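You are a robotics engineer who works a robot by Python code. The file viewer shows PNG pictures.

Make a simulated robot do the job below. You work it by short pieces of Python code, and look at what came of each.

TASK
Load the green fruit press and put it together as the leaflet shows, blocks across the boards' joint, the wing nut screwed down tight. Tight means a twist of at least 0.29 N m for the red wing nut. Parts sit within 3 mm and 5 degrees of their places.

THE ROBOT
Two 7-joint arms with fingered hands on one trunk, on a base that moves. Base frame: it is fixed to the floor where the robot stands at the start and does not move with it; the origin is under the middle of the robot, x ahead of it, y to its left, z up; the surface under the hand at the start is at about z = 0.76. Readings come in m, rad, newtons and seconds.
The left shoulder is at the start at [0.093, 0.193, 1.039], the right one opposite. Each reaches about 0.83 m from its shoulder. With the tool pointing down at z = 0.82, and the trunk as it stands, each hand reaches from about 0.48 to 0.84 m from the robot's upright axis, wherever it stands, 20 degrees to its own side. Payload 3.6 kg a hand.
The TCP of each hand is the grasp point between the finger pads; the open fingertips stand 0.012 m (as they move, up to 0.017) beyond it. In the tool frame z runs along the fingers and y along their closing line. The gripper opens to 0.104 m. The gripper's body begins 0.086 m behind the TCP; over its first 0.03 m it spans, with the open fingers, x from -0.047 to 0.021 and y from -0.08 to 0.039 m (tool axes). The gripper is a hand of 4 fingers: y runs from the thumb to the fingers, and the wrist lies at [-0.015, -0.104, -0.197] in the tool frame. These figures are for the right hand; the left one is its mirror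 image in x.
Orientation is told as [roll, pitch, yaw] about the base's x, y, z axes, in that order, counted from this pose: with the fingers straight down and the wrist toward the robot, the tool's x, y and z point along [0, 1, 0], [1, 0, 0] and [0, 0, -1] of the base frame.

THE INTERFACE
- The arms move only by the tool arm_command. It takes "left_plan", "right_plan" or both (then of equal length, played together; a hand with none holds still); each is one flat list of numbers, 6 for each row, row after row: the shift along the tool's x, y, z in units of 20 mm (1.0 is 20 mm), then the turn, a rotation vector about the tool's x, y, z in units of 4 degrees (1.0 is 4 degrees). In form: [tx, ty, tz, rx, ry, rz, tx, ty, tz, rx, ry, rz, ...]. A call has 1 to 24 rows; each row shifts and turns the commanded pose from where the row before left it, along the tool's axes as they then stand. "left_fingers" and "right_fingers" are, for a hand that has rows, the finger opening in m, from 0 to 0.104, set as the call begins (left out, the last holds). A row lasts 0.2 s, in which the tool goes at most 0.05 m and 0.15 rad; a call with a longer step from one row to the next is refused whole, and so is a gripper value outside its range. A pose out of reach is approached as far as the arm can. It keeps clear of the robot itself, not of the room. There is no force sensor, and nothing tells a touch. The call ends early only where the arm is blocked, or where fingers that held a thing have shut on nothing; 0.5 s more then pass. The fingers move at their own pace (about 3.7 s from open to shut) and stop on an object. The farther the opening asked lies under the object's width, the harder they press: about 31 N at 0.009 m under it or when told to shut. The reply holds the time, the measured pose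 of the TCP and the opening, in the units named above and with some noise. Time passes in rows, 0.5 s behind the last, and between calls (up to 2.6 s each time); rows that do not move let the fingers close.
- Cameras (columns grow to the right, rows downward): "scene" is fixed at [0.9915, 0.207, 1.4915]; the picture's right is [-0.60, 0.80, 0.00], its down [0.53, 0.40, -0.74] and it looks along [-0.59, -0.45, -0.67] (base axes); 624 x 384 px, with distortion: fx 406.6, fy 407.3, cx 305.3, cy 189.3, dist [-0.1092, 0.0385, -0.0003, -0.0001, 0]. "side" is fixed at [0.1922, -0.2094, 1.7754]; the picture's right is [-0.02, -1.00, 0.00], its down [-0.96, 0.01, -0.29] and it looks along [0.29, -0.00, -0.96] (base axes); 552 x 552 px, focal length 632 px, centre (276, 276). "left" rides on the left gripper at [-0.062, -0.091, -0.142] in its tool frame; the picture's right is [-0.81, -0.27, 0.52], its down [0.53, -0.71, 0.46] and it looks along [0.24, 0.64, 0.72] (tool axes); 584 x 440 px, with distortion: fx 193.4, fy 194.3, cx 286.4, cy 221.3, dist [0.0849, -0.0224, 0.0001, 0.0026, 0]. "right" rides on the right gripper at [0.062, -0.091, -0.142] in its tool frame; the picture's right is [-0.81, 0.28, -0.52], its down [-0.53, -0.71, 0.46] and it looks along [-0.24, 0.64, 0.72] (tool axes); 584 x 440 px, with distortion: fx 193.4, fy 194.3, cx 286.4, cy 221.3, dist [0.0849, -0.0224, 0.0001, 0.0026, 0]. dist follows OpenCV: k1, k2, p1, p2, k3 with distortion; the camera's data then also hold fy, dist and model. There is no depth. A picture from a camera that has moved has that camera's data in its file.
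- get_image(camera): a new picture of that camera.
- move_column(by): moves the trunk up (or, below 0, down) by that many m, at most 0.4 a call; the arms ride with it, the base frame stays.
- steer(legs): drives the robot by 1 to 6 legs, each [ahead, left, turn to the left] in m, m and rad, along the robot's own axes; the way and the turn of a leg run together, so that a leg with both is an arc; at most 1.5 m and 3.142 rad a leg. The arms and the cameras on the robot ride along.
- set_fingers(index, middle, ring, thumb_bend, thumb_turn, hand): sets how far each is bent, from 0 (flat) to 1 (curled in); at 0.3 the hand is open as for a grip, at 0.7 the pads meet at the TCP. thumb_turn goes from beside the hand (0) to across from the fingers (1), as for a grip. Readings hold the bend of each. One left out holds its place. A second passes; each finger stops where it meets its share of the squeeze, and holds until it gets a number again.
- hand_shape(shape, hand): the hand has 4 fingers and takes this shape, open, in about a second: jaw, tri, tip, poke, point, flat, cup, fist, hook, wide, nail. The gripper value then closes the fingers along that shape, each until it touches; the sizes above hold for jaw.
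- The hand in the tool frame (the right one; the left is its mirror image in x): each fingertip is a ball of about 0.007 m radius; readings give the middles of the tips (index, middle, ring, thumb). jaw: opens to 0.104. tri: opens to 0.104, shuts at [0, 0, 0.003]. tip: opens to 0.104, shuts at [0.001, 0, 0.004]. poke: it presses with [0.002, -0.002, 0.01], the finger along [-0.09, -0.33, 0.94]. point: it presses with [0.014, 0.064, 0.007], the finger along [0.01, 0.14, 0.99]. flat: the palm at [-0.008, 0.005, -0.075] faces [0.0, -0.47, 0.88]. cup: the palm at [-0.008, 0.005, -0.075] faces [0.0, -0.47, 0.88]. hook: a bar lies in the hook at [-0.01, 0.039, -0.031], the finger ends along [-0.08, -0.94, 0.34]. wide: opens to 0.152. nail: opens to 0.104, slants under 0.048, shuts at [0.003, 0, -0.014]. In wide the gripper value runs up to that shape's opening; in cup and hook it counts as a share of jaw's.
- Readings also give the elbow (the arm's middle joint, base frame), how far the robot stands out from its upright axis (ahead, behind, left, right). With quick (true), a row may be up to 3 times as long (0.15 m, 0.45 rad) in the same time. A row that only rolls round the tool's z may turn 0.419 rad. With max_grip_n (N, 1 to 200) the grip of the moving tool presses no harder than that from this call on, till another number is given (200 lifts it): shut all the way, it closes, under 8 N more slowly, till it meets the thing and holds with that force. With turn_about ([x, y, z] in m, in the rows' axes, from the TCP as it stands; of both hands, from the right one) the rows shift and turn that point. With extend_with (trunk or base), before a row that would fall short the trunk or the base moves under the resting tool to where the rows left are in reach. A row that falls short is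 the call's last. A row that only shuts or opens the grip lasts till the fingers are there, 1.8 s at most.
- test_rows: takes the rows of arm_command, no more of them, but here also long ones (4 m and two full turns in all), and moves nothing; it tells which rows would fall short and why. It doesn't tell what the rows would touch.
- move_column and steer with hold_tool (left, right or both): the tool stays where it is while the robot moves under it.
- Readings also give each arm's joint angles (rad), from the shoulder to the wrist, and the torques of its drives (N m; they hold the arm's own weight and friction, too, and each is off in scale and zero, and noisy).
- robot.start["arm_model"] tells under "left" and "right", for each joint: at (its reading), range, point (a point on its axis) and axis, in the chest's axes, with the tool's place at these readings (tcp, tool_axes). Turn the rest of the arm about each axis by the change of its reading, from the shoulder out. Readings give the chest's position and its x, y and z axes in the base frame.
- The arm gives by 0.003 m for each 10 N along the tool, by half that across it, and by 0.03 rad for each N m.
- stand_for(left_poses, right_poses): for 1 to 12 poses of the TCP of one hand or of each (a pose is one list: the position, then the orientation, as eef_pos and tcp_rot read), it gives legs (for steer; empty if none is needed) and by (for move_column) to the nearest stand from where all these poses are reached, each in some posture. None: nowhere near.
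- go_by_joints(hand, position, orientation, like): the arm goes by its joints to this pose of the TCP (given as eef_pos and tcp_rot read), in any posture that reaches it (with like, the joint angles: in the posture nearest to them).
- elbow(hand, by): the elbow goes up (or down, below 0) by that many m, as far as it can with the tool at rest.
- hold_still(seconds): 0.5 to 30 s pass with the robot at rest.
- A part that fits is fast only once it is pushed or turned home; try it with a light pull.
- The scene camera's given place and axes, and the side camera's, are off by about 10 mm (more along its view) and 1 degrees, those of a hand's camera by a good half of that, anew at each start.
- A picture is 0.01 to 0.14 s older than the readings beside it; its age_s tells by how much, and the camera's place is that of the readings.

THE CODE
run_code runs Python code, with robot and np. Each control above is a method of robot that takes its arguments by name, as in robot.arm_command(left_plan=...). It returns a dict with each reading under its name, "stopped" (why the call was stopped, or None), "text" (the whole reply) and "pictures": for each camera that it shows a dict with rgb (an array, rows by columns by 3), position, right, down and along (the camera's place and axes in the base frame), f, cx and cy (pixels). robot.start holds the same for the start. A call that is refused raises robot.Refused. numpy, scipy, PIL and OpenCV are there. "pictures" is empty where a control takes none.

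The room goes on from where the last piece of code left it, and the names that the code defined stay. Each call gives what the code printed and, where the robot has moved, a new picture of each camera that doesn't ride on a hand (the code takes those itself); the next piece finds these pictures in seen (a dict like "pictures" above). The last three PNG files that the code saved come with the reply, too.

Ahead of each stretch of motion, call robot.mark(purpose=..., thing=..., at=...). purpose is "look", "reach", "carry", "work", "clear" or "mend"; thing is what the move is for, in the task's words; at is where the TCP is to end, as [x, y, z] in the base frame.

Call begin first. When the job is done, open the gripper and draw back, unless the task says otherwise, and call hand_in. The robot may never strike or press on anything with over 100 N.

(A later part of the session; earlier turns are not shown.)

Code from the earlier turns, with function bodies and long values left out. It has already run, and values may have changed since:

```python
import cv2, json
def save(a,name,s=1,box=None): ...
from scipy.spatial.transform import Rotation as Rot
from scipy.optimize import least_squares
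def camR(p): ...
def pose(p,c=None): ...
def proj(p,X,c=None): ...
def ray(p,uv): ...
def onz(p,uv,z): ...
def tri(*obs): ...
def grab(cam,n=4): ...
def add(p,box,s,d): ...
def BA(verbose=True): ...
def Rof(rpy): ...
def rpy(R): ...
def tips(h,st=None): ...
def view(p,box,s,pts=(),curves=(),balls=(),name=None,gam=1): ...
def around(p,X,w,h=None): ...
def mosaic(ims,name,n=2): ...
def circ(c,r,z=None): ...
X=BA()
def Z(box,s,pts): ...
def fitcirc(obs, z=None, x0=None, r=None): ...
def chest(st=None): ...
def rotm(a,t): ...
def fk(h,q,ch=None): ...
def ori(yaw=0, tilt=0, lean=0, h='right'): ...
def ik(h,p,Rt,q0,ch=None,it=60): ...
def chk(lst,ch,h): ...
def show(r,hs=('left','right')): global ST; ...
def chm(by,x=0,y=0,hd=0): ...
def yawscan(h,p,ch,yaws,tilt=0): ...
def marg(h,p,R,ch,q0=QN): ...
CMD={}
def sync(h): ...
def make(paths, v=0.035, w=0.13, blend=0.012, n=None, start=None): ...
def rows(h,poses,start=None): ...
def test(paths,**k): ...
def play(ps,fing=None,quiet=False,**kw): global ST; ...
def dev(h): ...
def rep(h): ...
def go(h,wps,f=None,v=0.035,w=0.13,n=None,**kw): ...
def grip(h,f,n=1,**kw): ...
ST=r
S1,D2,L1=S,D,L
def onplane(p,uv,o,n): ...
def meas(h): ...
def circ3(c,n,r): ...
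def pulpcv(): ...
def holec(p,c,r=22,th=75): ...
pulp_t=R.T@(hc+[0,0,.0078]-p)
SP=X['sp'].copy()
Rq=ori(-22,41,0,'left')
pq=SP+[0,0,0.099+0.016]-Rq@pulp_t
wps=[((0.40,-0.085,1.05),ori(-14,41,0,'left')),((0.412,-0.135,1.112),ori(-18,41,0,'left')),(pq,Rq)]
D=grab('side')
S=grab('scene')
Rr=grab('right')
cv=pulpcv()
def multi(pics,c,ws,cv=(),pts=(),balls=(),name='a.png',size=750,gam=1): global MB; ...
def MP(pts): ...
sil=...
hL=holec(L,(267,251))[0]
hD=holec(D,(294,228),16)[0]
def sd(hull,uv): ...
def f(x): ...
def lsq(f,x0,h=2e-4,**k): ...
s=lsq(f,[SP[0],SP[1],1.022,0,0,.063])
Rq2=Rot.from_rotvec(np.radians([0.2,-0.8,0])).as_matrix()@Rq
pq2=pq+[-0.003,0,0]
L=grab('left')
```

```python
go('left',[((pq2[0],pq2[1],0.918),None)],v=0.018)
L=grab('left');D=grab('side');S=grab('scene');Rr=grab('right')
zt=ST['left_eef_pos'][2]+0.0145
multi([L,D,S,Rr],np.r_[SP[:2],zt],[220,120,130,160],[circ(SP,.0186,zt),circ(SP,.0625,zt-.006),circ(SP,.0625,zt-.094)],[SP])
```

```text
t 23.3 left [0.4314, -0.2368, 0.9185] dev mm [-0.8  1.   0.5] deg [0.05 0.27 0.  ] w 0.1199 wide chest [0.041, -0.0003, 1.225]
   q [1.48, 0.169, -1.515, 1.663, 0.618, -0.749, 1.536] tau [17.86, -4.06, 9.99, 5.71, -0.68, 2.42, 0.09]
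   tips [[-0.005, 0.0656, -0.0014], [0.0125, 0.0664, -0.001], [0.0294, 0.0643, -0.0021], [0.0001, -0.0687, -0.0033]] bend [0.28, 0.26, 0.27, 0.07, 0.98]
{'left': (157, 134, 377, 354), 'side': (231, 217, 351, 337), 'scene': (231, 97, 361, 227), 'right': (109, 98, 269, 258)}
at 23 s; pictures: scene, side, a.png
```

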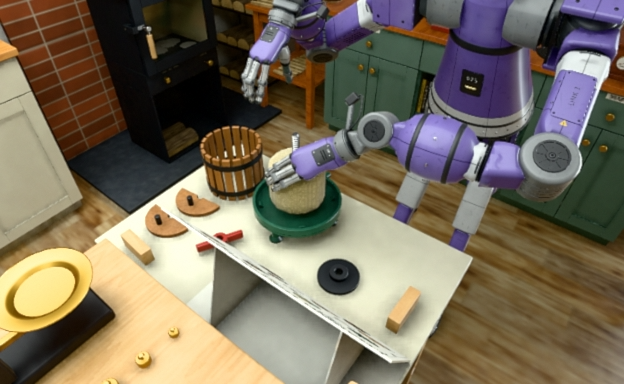

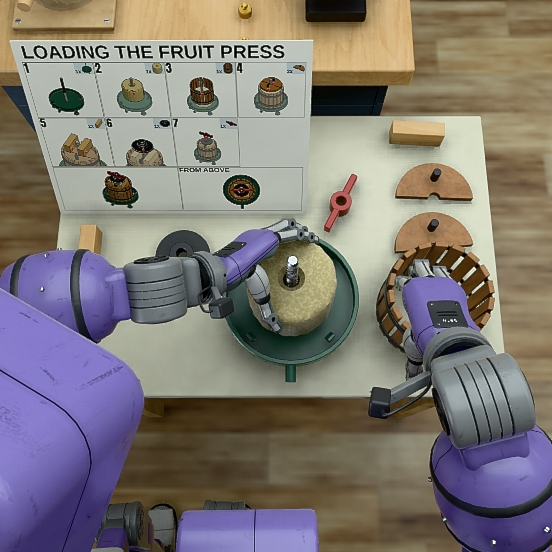

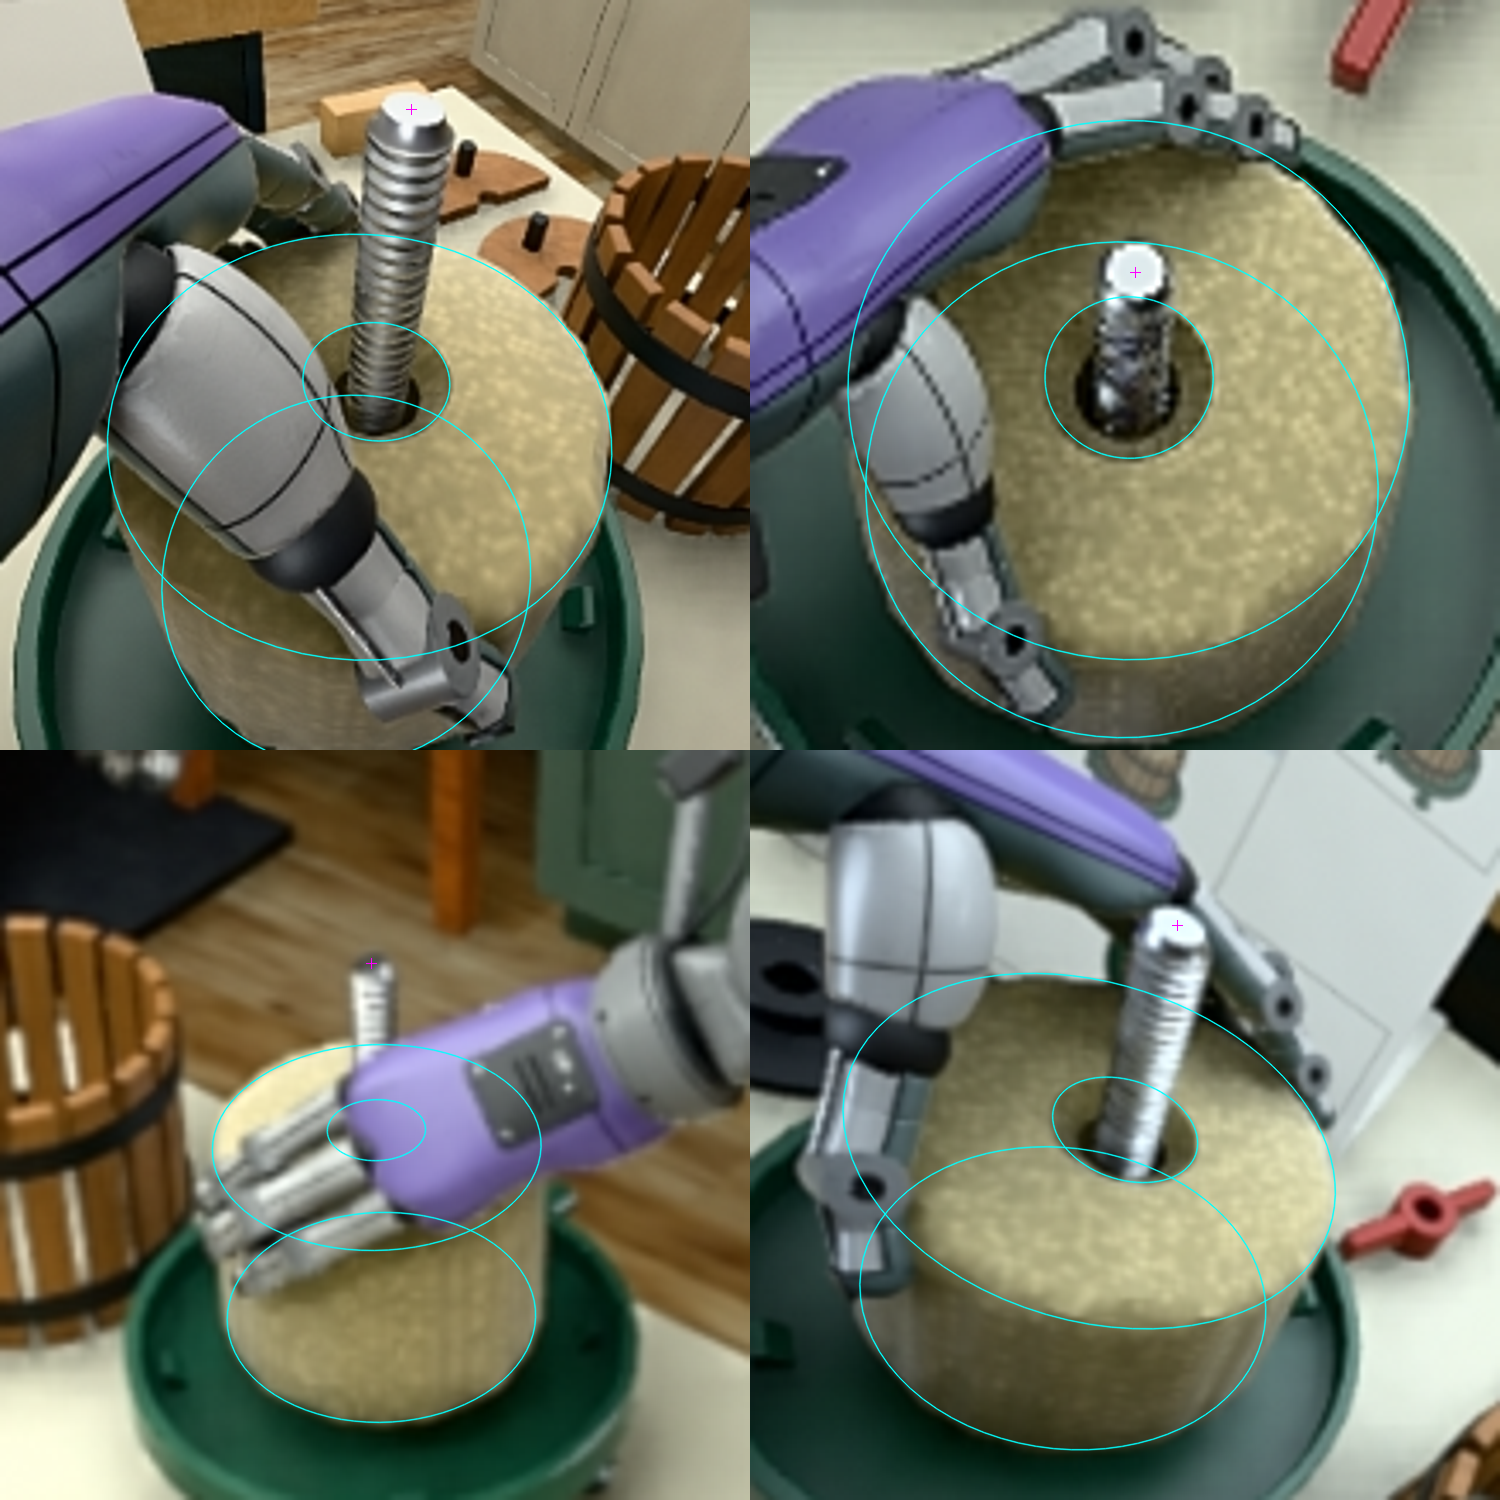

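```python
go('left',[((pq2[0],pq2[1]-0.0003,0.8935),None)],v=0.008)
if ST['left_joint torques'][5]<1.6:
    robot.mark(purpose='clear',thing='pulp',at=[0.45,-0.16,0.99])
    grip('left',0.152)
L=grab('left');D=grab('side');S=grab('scene');Rr=grab('right')
zt=0.911
multi([L,D,S,Rr],np.r_[SP[:2],zt],[260,140,130,170],[circ(SP,.0186,zt),circ(SP,.0625,zt-.006),circ(SP,.0625,zt-.094)],[SP])
```

```text
t 24.7 left [0.4326, -0.2384, 0.8969] dev mm [ 0.4 -0.3  3.4] deg [-0.   -0.02 -0.06] w 0.1203 wide chest [0.0404, -0.0002, 1.2253]
   q [1.445, 0.159, -1.534, 1.616, 0.581, -0.703, 1.532] tau [14.74, -1.82, 5.39, 3.6, -0.24, 0.68, -0.07]
   tips [[-0.0058, 0.065, -0.0023], [0.0114, 0.0667, -0.001], [0.0275, 0.0658, -0.0017], [0.0001, -0.0687, -0.0033]] bend [0.28, 0.26, 0.27, 0.03, 0.98]
t 26.1 left [0.4315, -0.239, 0.8947] dev mm [-0.7 -0.9  1.2] deg [0.08 0.19 0.12] w 0.1517 wide chest [0.0401, 0.0006, 1.2251]
   q [1.443, 0.155, -1.534, 1.613, 0.583, -0.703, 1.532] tau [12.88, -1.26, 3.91, 2.2, -0.64, -0.09, -0.31]
   tips [[-0.0062, 0.0821, -0.0149], [0.0107, 0.0825, -0.0128], [0.0276, 0.0841, -0.0173], [0.0002, -0.084, -0.0173]] bend [0.15, 0.16, 0.13, 0.0, 1.0]
{'left': (134, 115, 394, 375), 'side': (221, 211, 361, 351), 'scene': (231, 105, 361, 235), 'right': (103, 102, 273, 272)}
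at 26 s; pictures: scene, side, a.png
```

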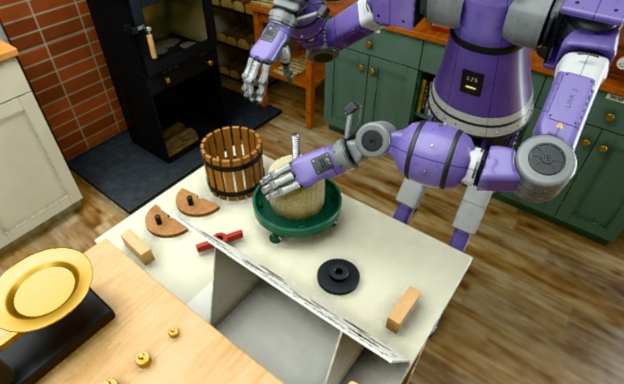

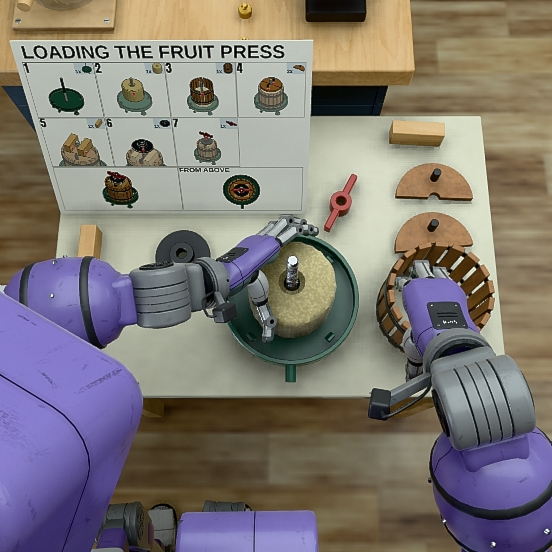

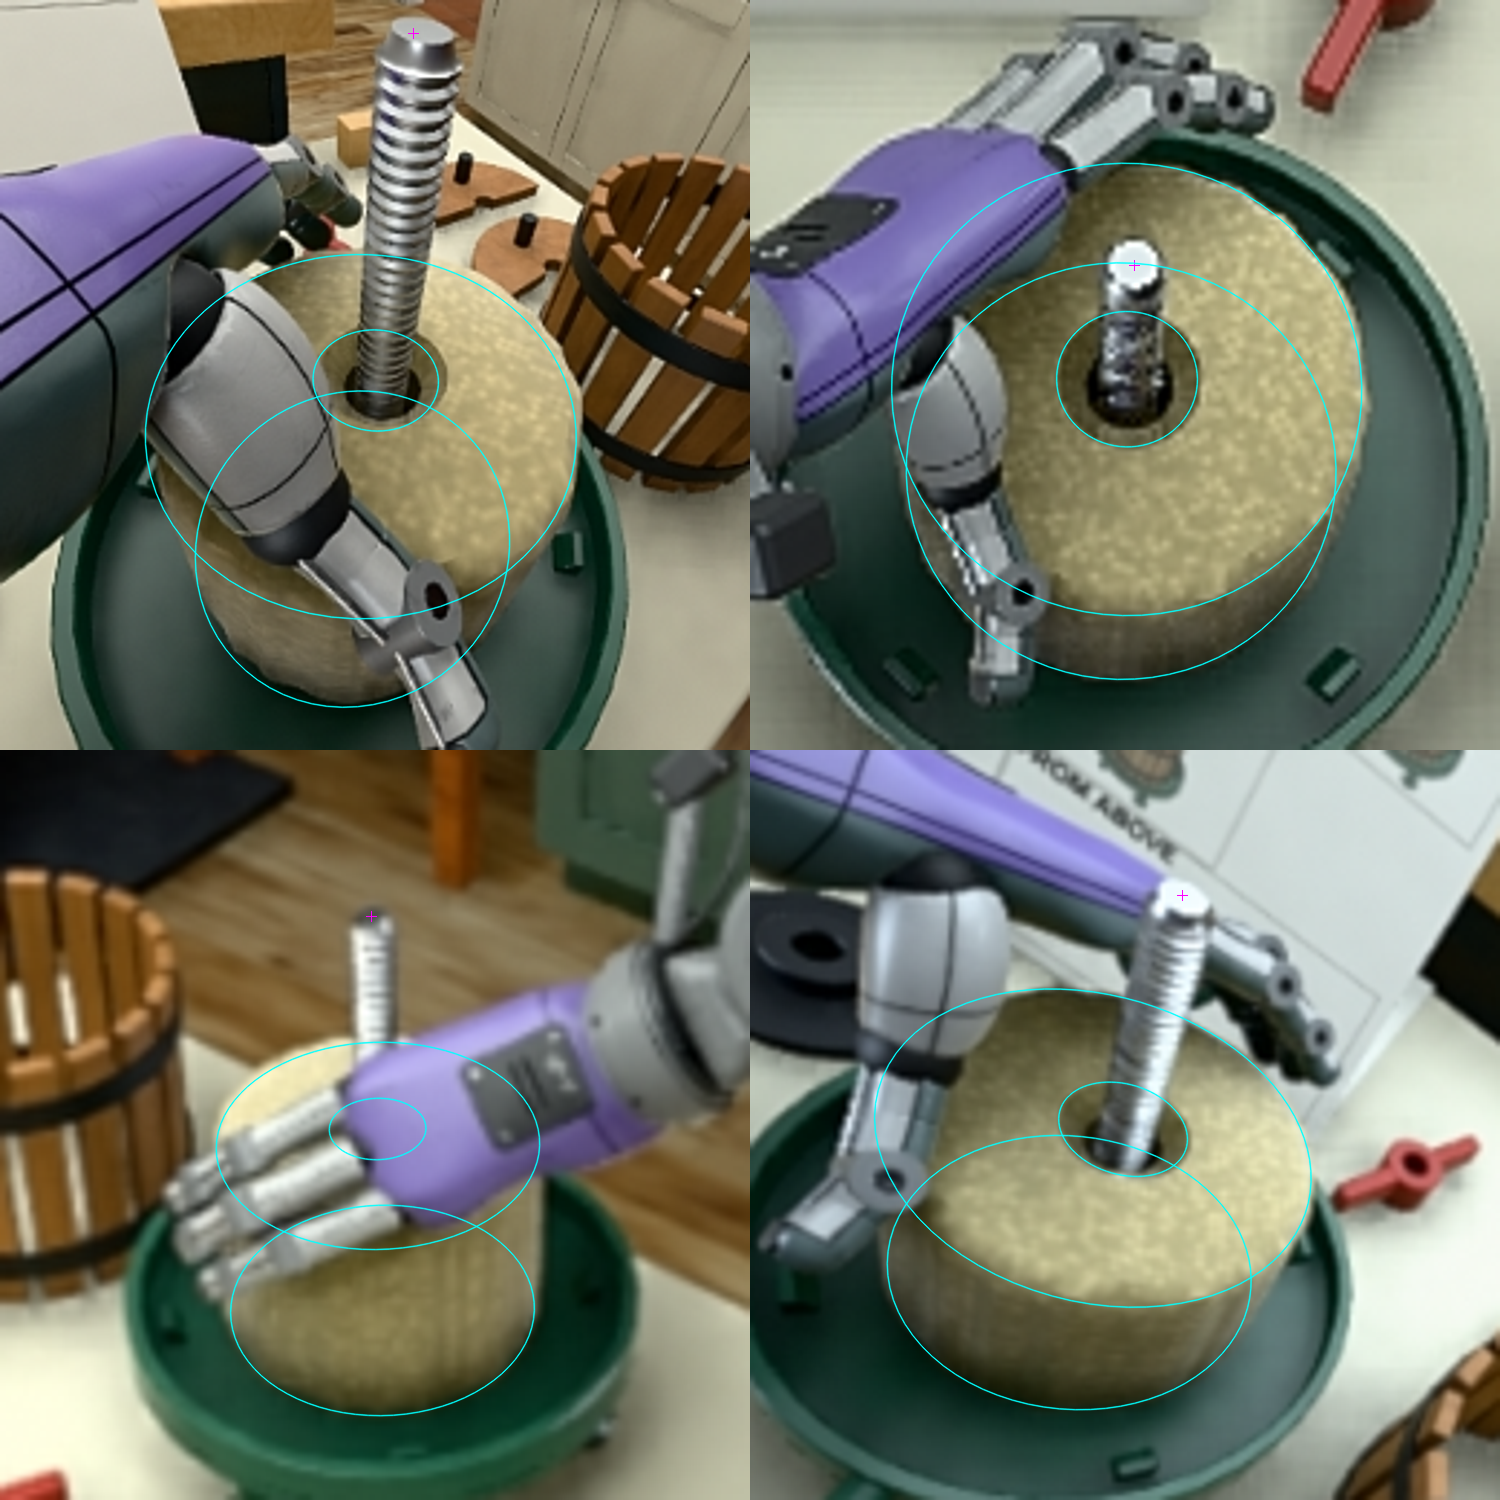

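```python
L2=L; D3=D
BC=np.array([0.4235,-0.4485]); ZB=0.884
cv=[circ(BC,.0765,ZB),circ(BC,.0685,ZB),circ(BC,.0765,.759)]
multi([L1,D,S,L],np.r_[BC,.85],[150,130,90,160],cv)
view(L,(240,110,320,270),8,pts=[SP-[0,0,k*0.004]-0.008*np.r_[(SP-pose(L)[0])[:2]/np.linalg.norm((SP-pose(L)[0])[:2]),0] for k in range(22)],name='b.png');
```

```text
{'left': (297, 135, 457, 295), 'side': (370, 233, 500, 363), 'scene': (187, 110, 277, 200)}
at 26 s; pictures: a.png, b.png
```

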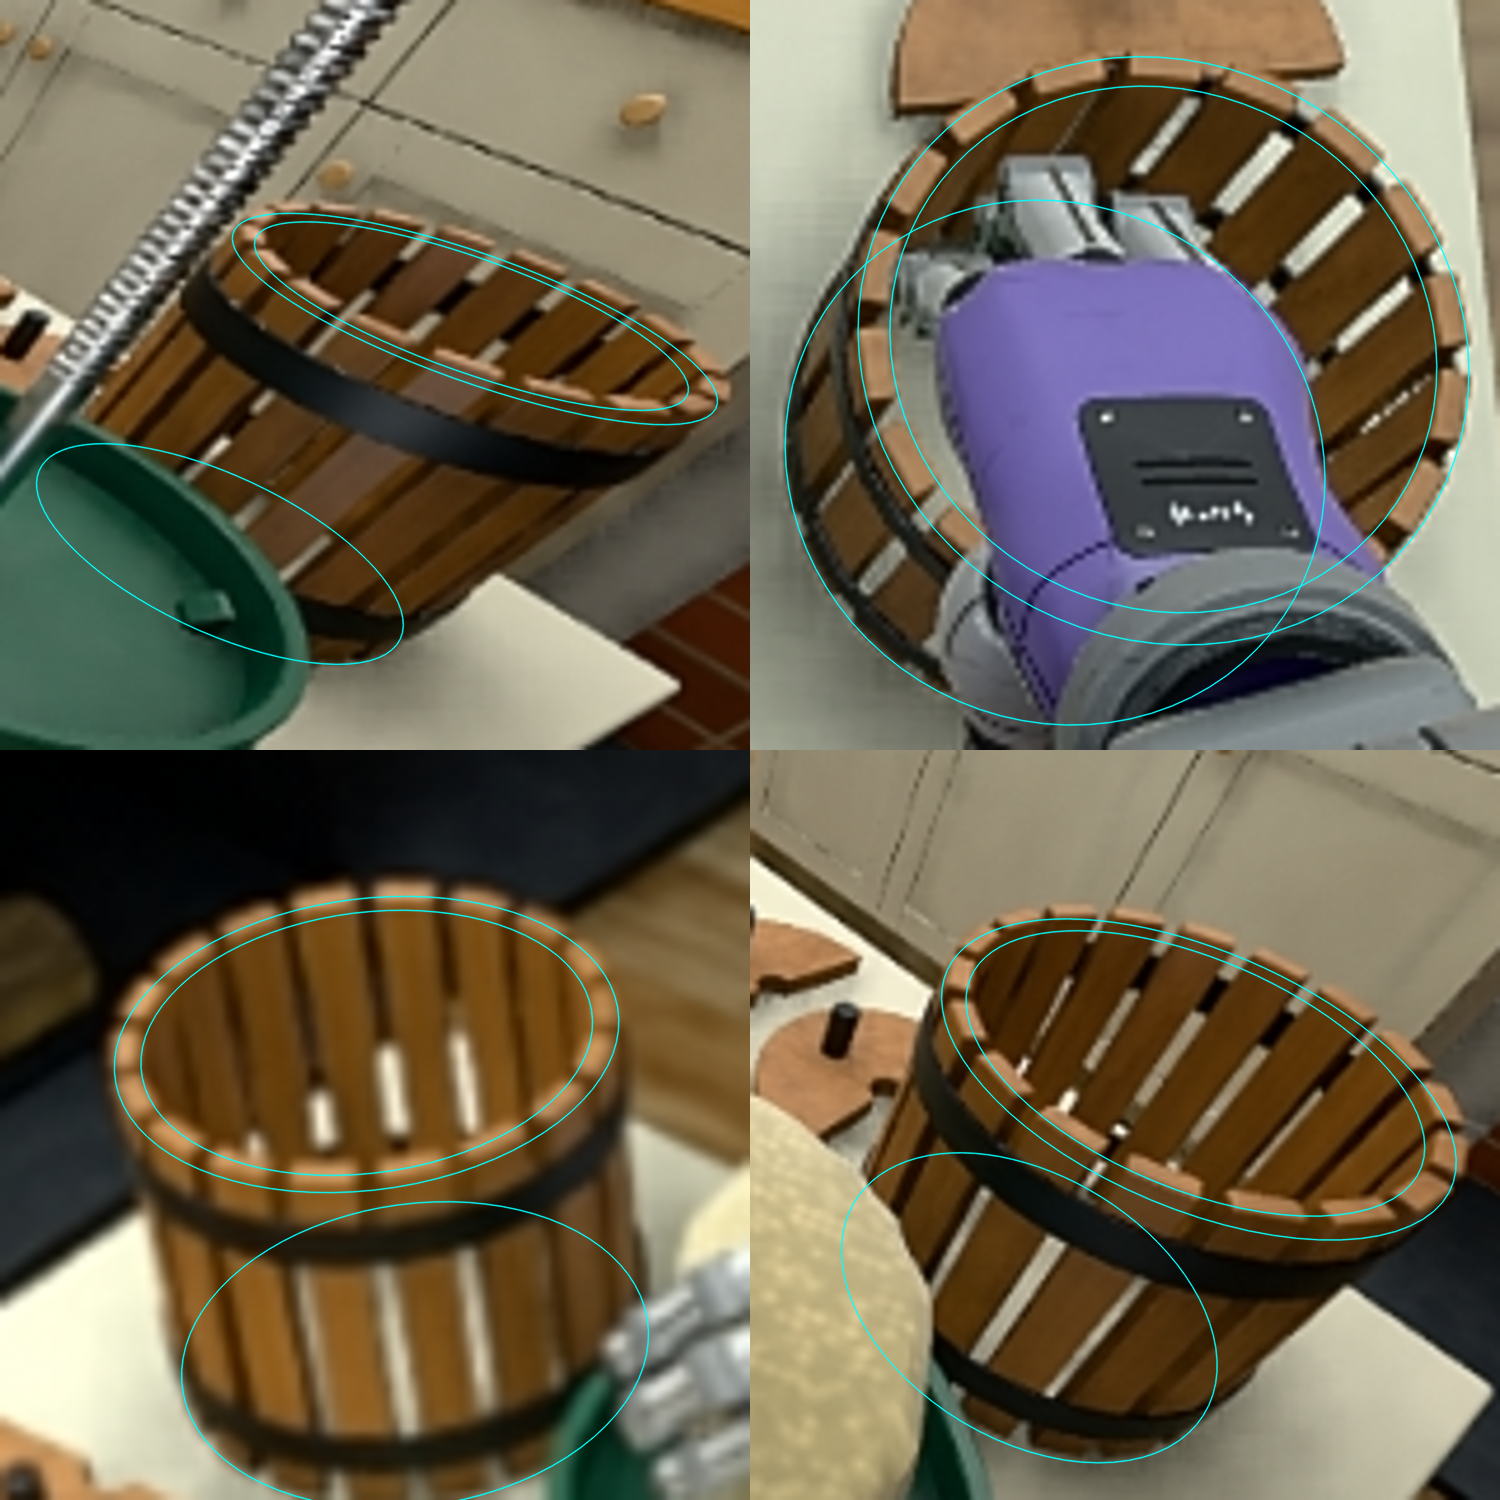

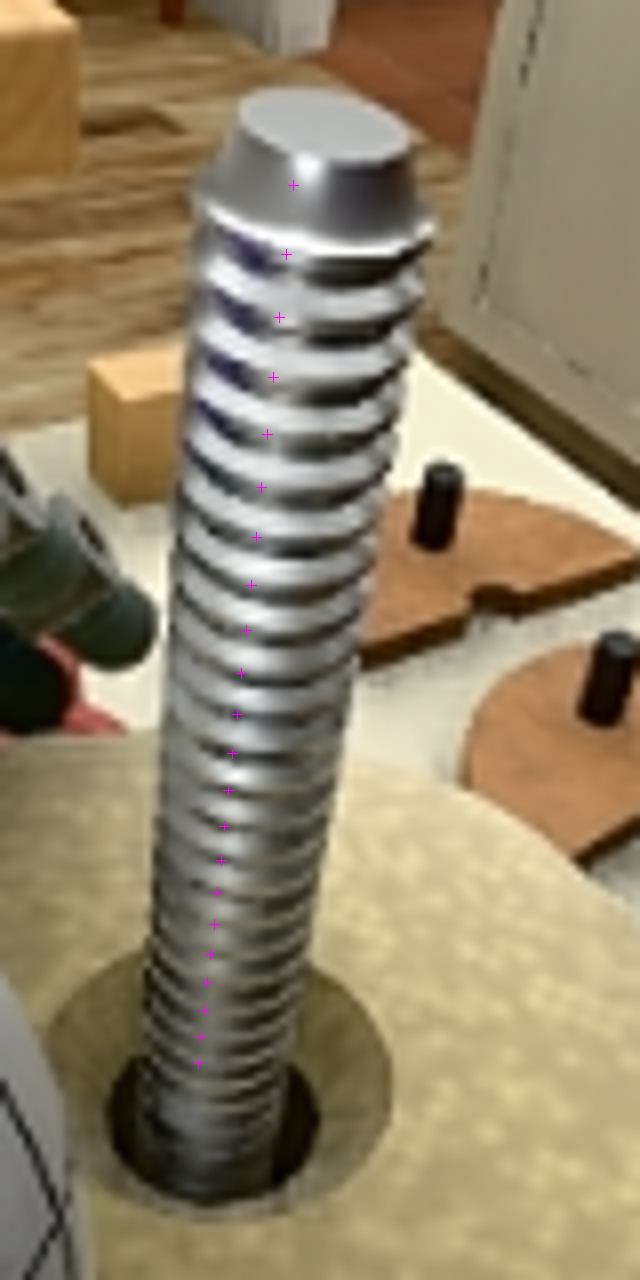

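```python
ZB=0.889
st=[onz(D,uv,ZB) for p,uv in MP([(877,368),(878,268),(918,182),(985,115),(1073,80),(1168,77),(1262,97),(1347,148),(1411,225),(1444,318),(1444,413),(1412,503),(908,458)])]
st=np.array(st)[:,:2]; s=least_squares(lambda x:np.linalg.norm(st-x[:2],axis=1)-x[2],[.42,-.45,.07]); print(s.x,np.degrees(np.arctan2(*(st-s.x[:2]).T[::-1])).round(1)); BC=s.x[:2]; RW=s.x[2]
p,R=CMD['left']
wps=[(p-0.075*R[:,2],R),((0.415,-0.105,1.055),ori(-90))]
test({'left':wps})
robot.mark(purpose='clear',thing='pulp',at=[0.415,-0.105,1.055])
go('left',wps,v=0.03)
D4=grab('side',8);S4=grab('scene',8);L4=grab('left');R4=grab('right')
save(L4['rgb'],'a.png',2)
```

```text
[ 0.4225 -0.4467  0.0717] [  94.3   73.5   53.2   33.    13.    -6.7  -26.2  -46.   -65.9  -86.  -105.8 -125.8  113.6]
every row is in reach
left fingertips at the last pose, as now bent (base frame): [[0.409, -0.187, 1.07], [0.426, -0.188, 1.068], [0.443, -0.189, 1.072], [0.416, -0.021, 1.072]]
t 30.2 left [0.4163, -0.1059, 1.0536] dev mm [ 1.3 -0.9 -1.4] deg [ 0.06 -0.23 -0.07] w 0.1517 wide chest [0.0404, 0.0006, 1.2254]
   q [2.077, 0.375, -1.574, 1.796, 1.768, -0.942, -0.183] tau [14.74, 1.05, 5.99, -1.04, 0.08, 0.6, -0.16]
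   tips [[-0.0062, 0.0821, -0.0149], [0.0107, 0.0825, -0.0128], [0.0276, 0.0841, -0.0173], [-0.0001, -0.0833, -0.0147]] bend [0.15, 0.16, 0.12, 0.0, 1.0]
at 30 s; pictures: scene, side, a.png
```

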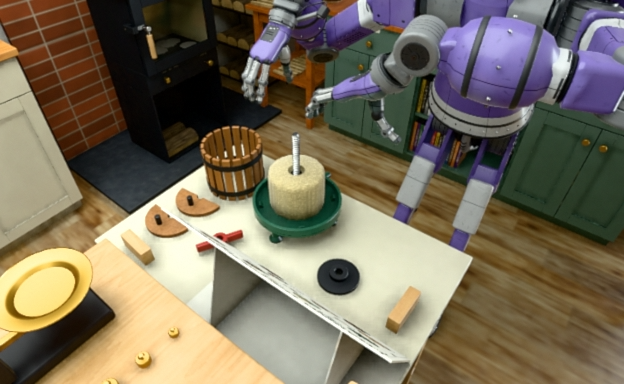

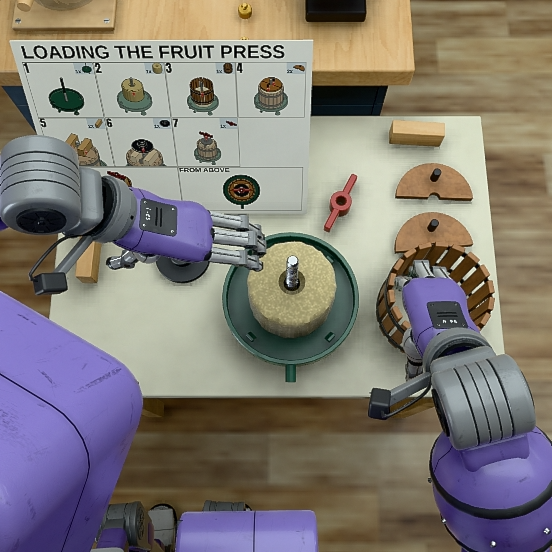

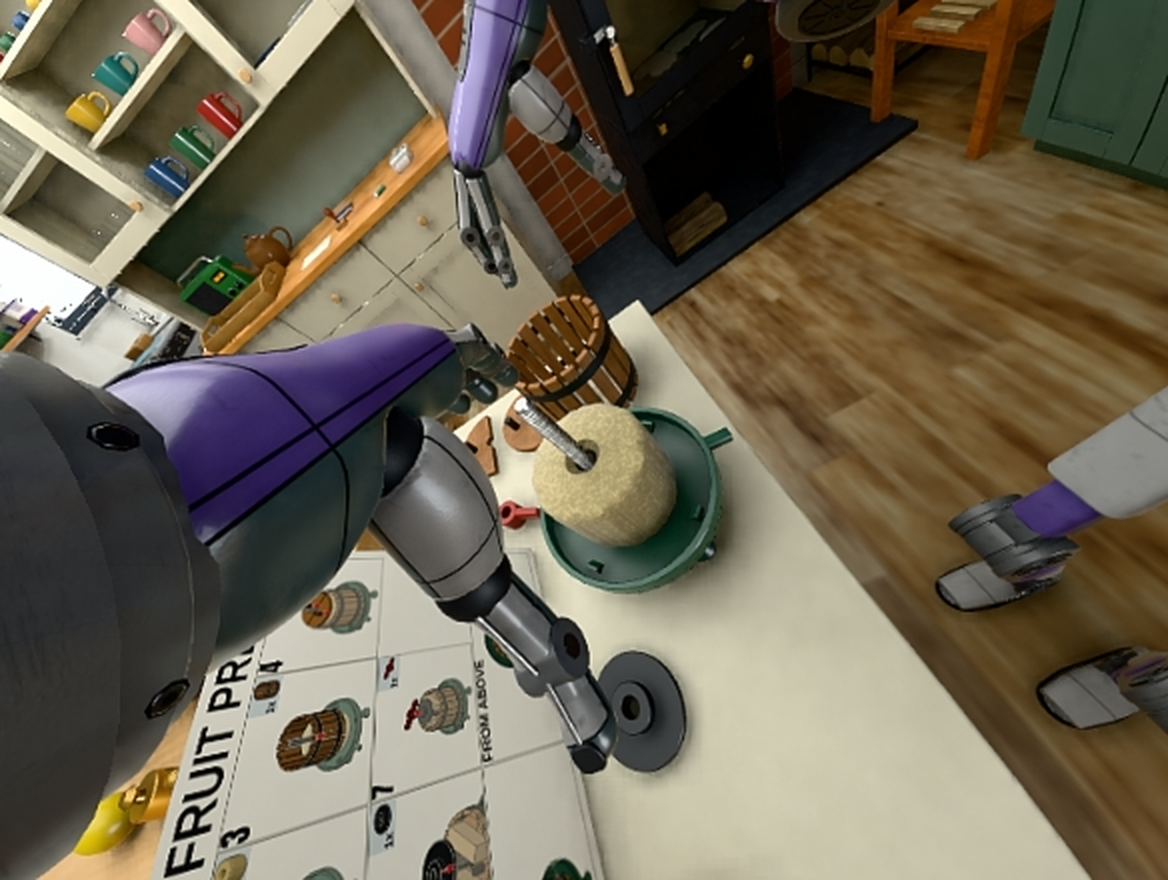

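```python
robot.mark(purpose='reach',thing='basket',at=[0.42,-0.375,0.88])
r=robot.hand_shape(shape='jaw',hand='left')
r=robot.steer(legs=[[0.01,-0.27,0.0]]); show(r); sync('left'); sync('right')
L=grab('left');S=grab('scene');Rr=grab('right')
cv=[circ(BC,.0765,ZB),circ(BC,.0685,ZB),circ(SP,.0186,.911),circ((.4367,-.2306),.1054,.8286)]
view(L,(0,0,584,440),2.5,curves=cv,pts=[X[k] for k in X],name='a.png');view(Rr,(0,0,584,440),2.5,curves=cv,pts=[X[k] for k in X],name='b.png')
view(S,(160,20,340,140),6,balls=np.r_[tips('left'),tips('right')],name='c.png',gam=.7);
```

```text
t 34.2 stopped None base [0.0083, -0.271, 0.001] chest [0.0494, -0.2698, 1.225]
left [0.4247, -0.3761, 1.0543] [  0.2   0.1 -90.2] w 0.1037 jaw q [2.077, 0.374, -1.574, 1.796, 1.768, -0.942, -0.183] 
   tips [[-0.0069, 0.0589, 0.0032], [0.0109, 0.0589, 0.0043], [0.0278, 0.0594, 0.0014], [0.0001, -0.0602, 0.0019]] tau [14.04, 1.23, 6.62, -0.76, 0.03, 0.57, -0.14]
right [0.3489, -0.6368, 1.0297] [ 0.  -0.1 -0.1] w 0.1036 jaw q [0.204, 0.834, 0.749, 2.449, 1.093, -1.773, 0.29] 
   tips [[0.0061, 0.0575, 0.0029], [-0.012, 0.0589, 0.0042], [-0.0281, 0.0595, 0.0002], [0.0003, -0.0594, 0.0025]] tau [3.2, 9.62, 3.77, 1.0, -0.11, 0.7, 0.18]
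at 34 s; pictures: scene, side, a.png, b.png, c.png
```

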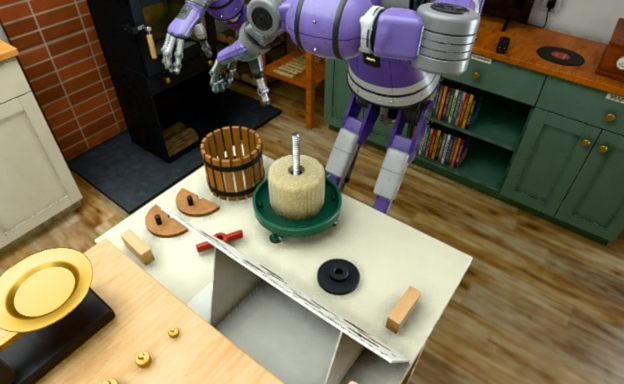

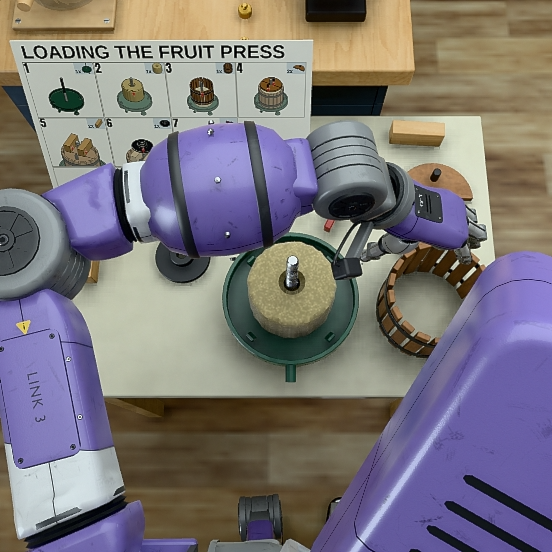

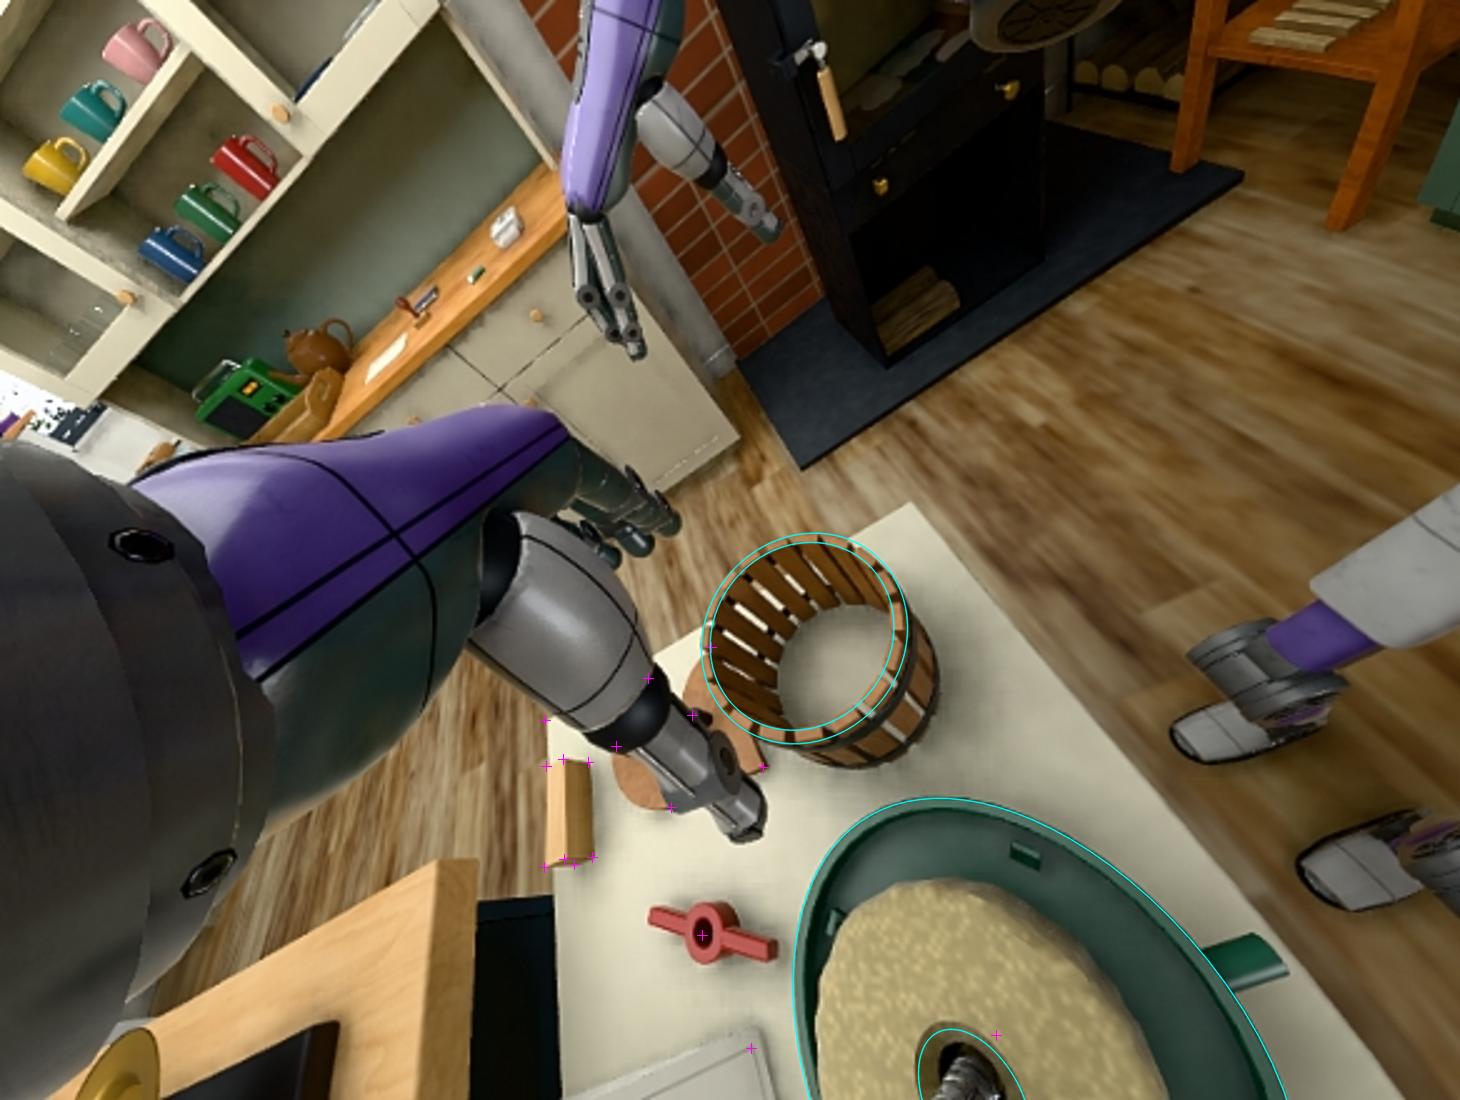

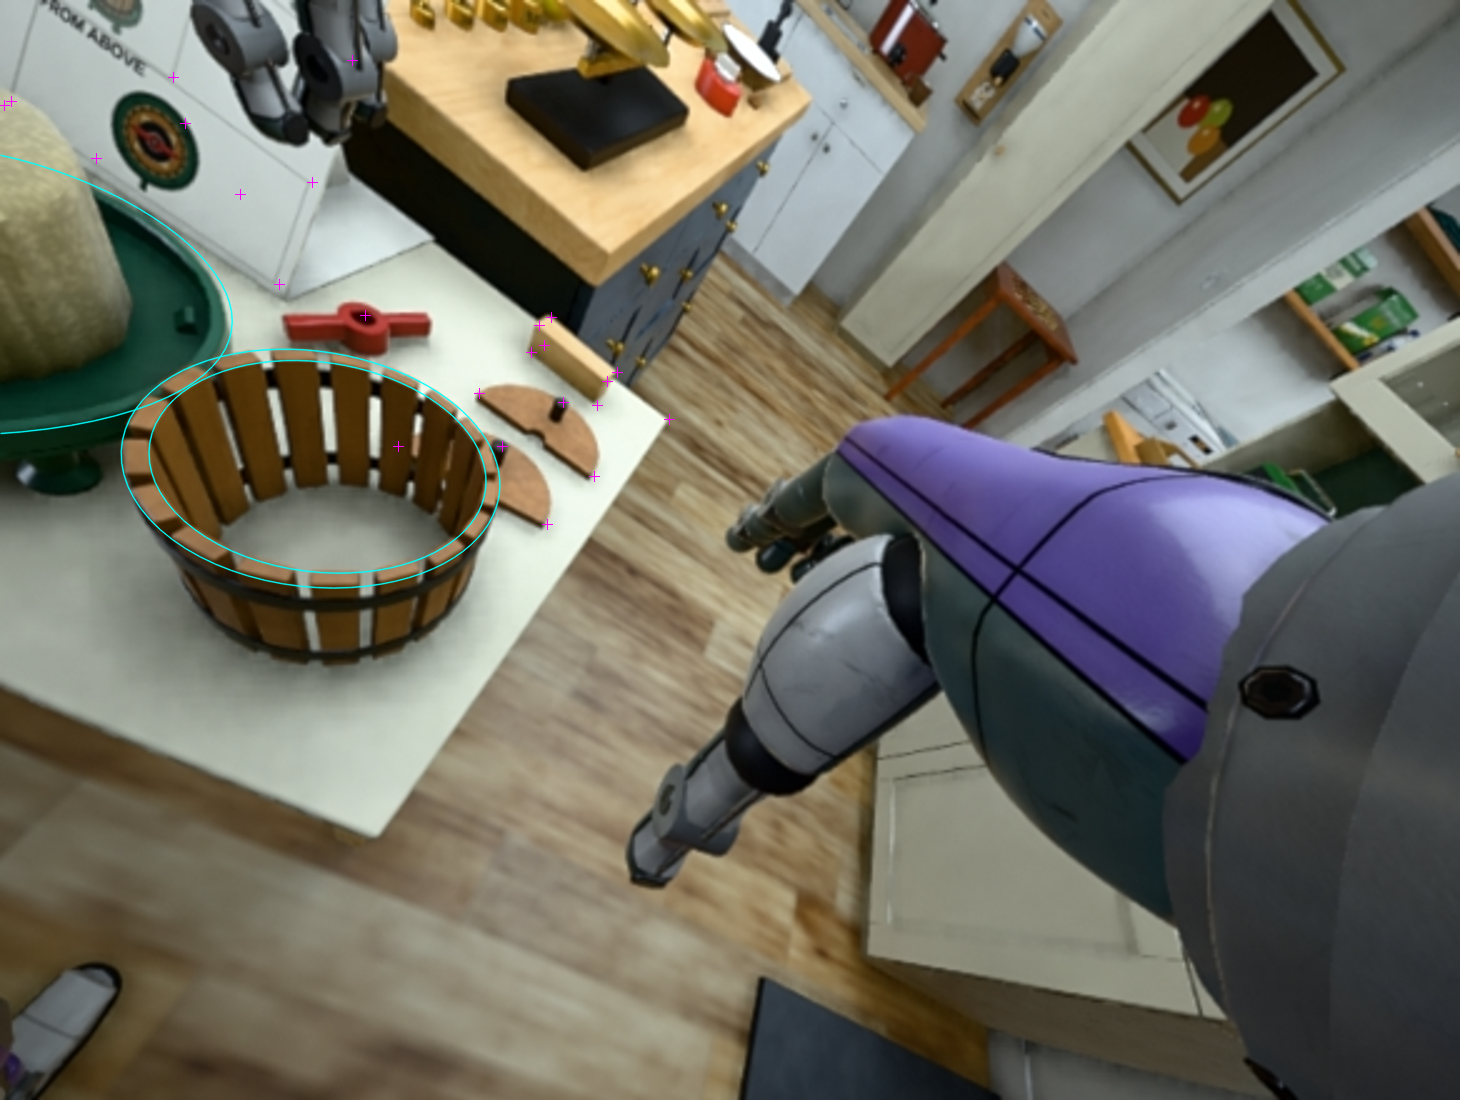

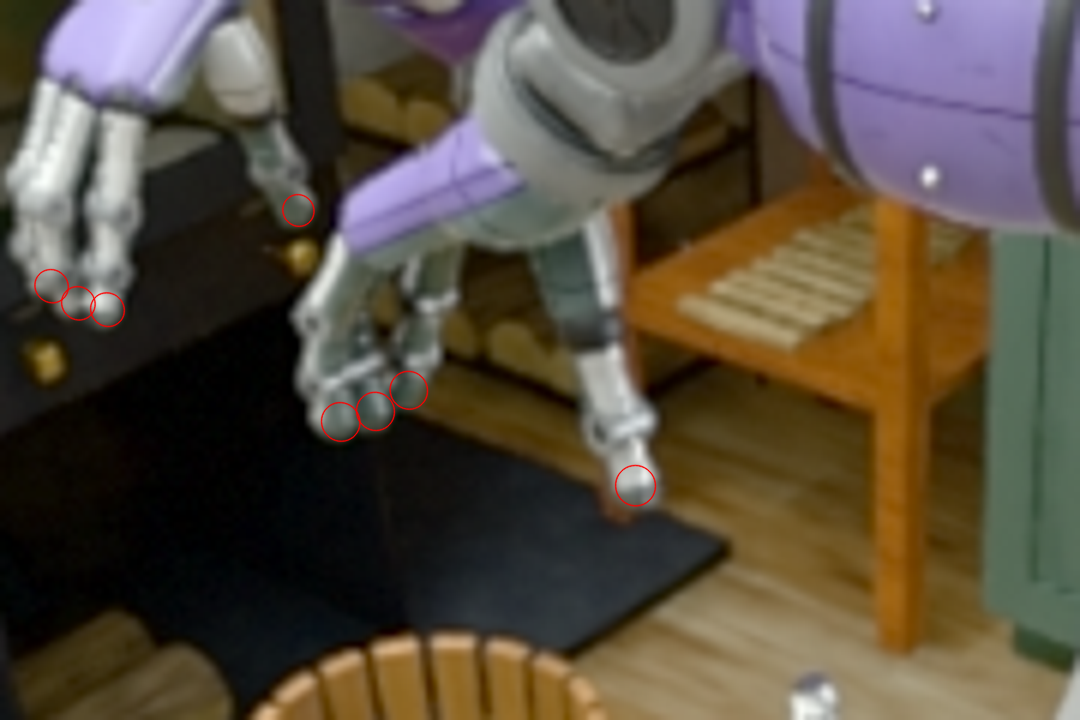

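```python
def pol(c,r,a,z): return np.array([c[0]+r*np.cos(np.radians(a)),c[1]+r*np.sin(np.radians(a)),z])
gl=pol(BC,.0722,94,ZB-.013); gr=pol(BC,.0722,-86,ZB-.013); Rl=ori(-90); Rr_=ori(97)
up=lambda z:np.array([0,0,z]); dB=np.r_[SP[:2]-BC,0]
test({'left':[(gl+up(.035),Rl),(gl,None),(gl+up(.27),None),(gl+up(.27)+dB,None),(gl+up(.053)+dB,None)],'right':[(gr+up(.035),Rr_),(gr,None),(gr+up(.27),None),(gr+up(.27)+dB,None),(gr+up(.053)+dB,None)]})
```

```text
every row is in reach
left fingertips at the last pose, as now bent (base frame): [[0.425, -0.218, 0.926], [0.442, -0.218, 0.925], [0.459, -0.219, 0.928], [0.43, -0.099, 0.927]]
right fingertips at the last pose, as now bent (base frame): [[0.429, -0.246, 0.926], [0.445, -0.243, 0.925], [0.462, -0.241, 0.929], [0.449, -0.361, 0.927]]
at 34 s; pictures: scene, side
```

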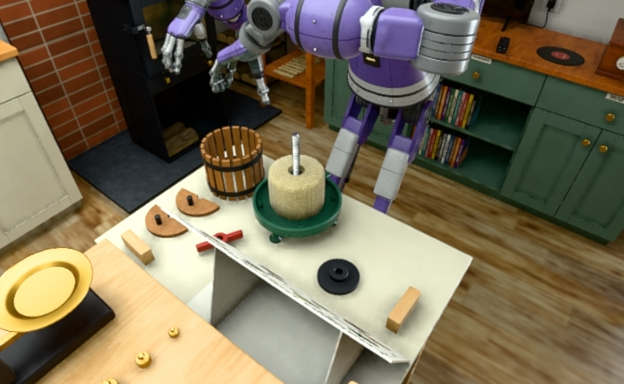

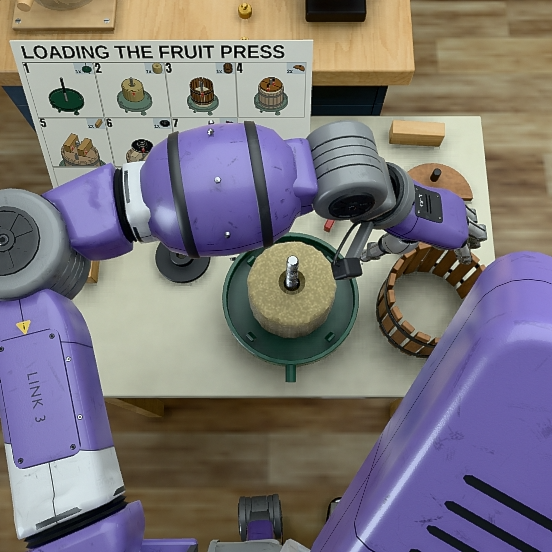

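```python
gl=pol(BC,.0722,114,ZB-.013); gr=pol(BC,.0722,-66,ZB-.013); Rl=ori(-70); Rr_=ori(117)
def both(d,rot=0):
    Rz=Rot.from_euler('z',rot,degrees=True).as_matrix(); c=np.r_[BC,0]
    return (c+Rz@(gl-c)+d,Rz@Rl),(c+Rz@(gr-c)+d,Rz@Rr_)
def pth(lst): return {'left':[a for a,b in lst],'right':[b for a,b in lst]}
def test(paths,**k):
    ps=make(paths,**k)
    if len(next(iter(ps.values())))>24: ps=make(paths,n=24)
    t=robot.test_rows(**{h+'_plan':rows(h,ps[h]) for h in ps})['text']; ok=t.startswith('every row is in reach'); print(t.split('\n')[0] if ok else t); return ok
if test(pth([both(up(.035)),both(up(0)),both(up(.27),-10),both(up(.27)+dB,-20),both(up(.053)+dB,-20)])):
    robot.mark(purpose='reach',thing='basket',at=gl.tolist())
    play(make(pth([both(up(.035))])),{'left':0.032,'right':0.032})
    L=grab('left');S=grab('scene');Rr=grab('right');D=grab('side')
    cv=[circ(BC,.0757,ZB),circ(BC,.0677,ZB)]
    multi([L,D,S,Rr],np.r_[BC,ZB],[220,170,130,220],cv,balls=np.r_[tips('left'),tips('right')])
```

```text
every row is in reach
t 38.1 left [0.3927, -0.3816, 0.9097] dev mm [-0.4 -0.8 -1.3] deg [-0.02  0.05 -0.13] w 0.0317 jaw chest [0.0496, -0.2704, 1.2268]
   q [1.854, 0.356, -1.806, 1.974, 0.988, -0.798, 0.613] tau [12.97, 0.27, 5.88, 1.23, -0.41, 0.47, -0.1]
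   tips [[-0.0058, 0.023, 0.0034], [0.0109, 0.0228, 0.0043], [0.0279, 0.0237, 0.0011], [-0.0002, -0.0242, 0.0033]] bend [0.58, 0.58, 0.57, 0.58, 1.0]
t 38.1 right [0.452, -0.5123, 0.912] dev mm [0.1 0.4 1. ] deg [-0.08  0.28  0.17] w 0.0319 jaw chest [0.0496, -0.2704, 1.2268]
   q [1.157, 0.806, -0.628, 1.494, 1.67, -1.799, -1.531] tau [11.52, 5.75, 5.91, 2.61, 0.65, 0.13, 0.17]
   tips [[0.0062, 0.0228, 0.0043], [-0.0112, 0.0228, 0.0045], [-0.0275, 0.0226, 0.0007], [0.0004, -0.0239, 0.0028]] bend [0.58, 0.58, 0.58, 0.58, 1.0]
{'left': (156, 104, 376, 324), 'side': (356, 207, 526, 377), 'scene': (166, 77, 296, 207), 'right': (187, 108, 407, 328)}
at 38 s; pictures: scene, side, a.png
```

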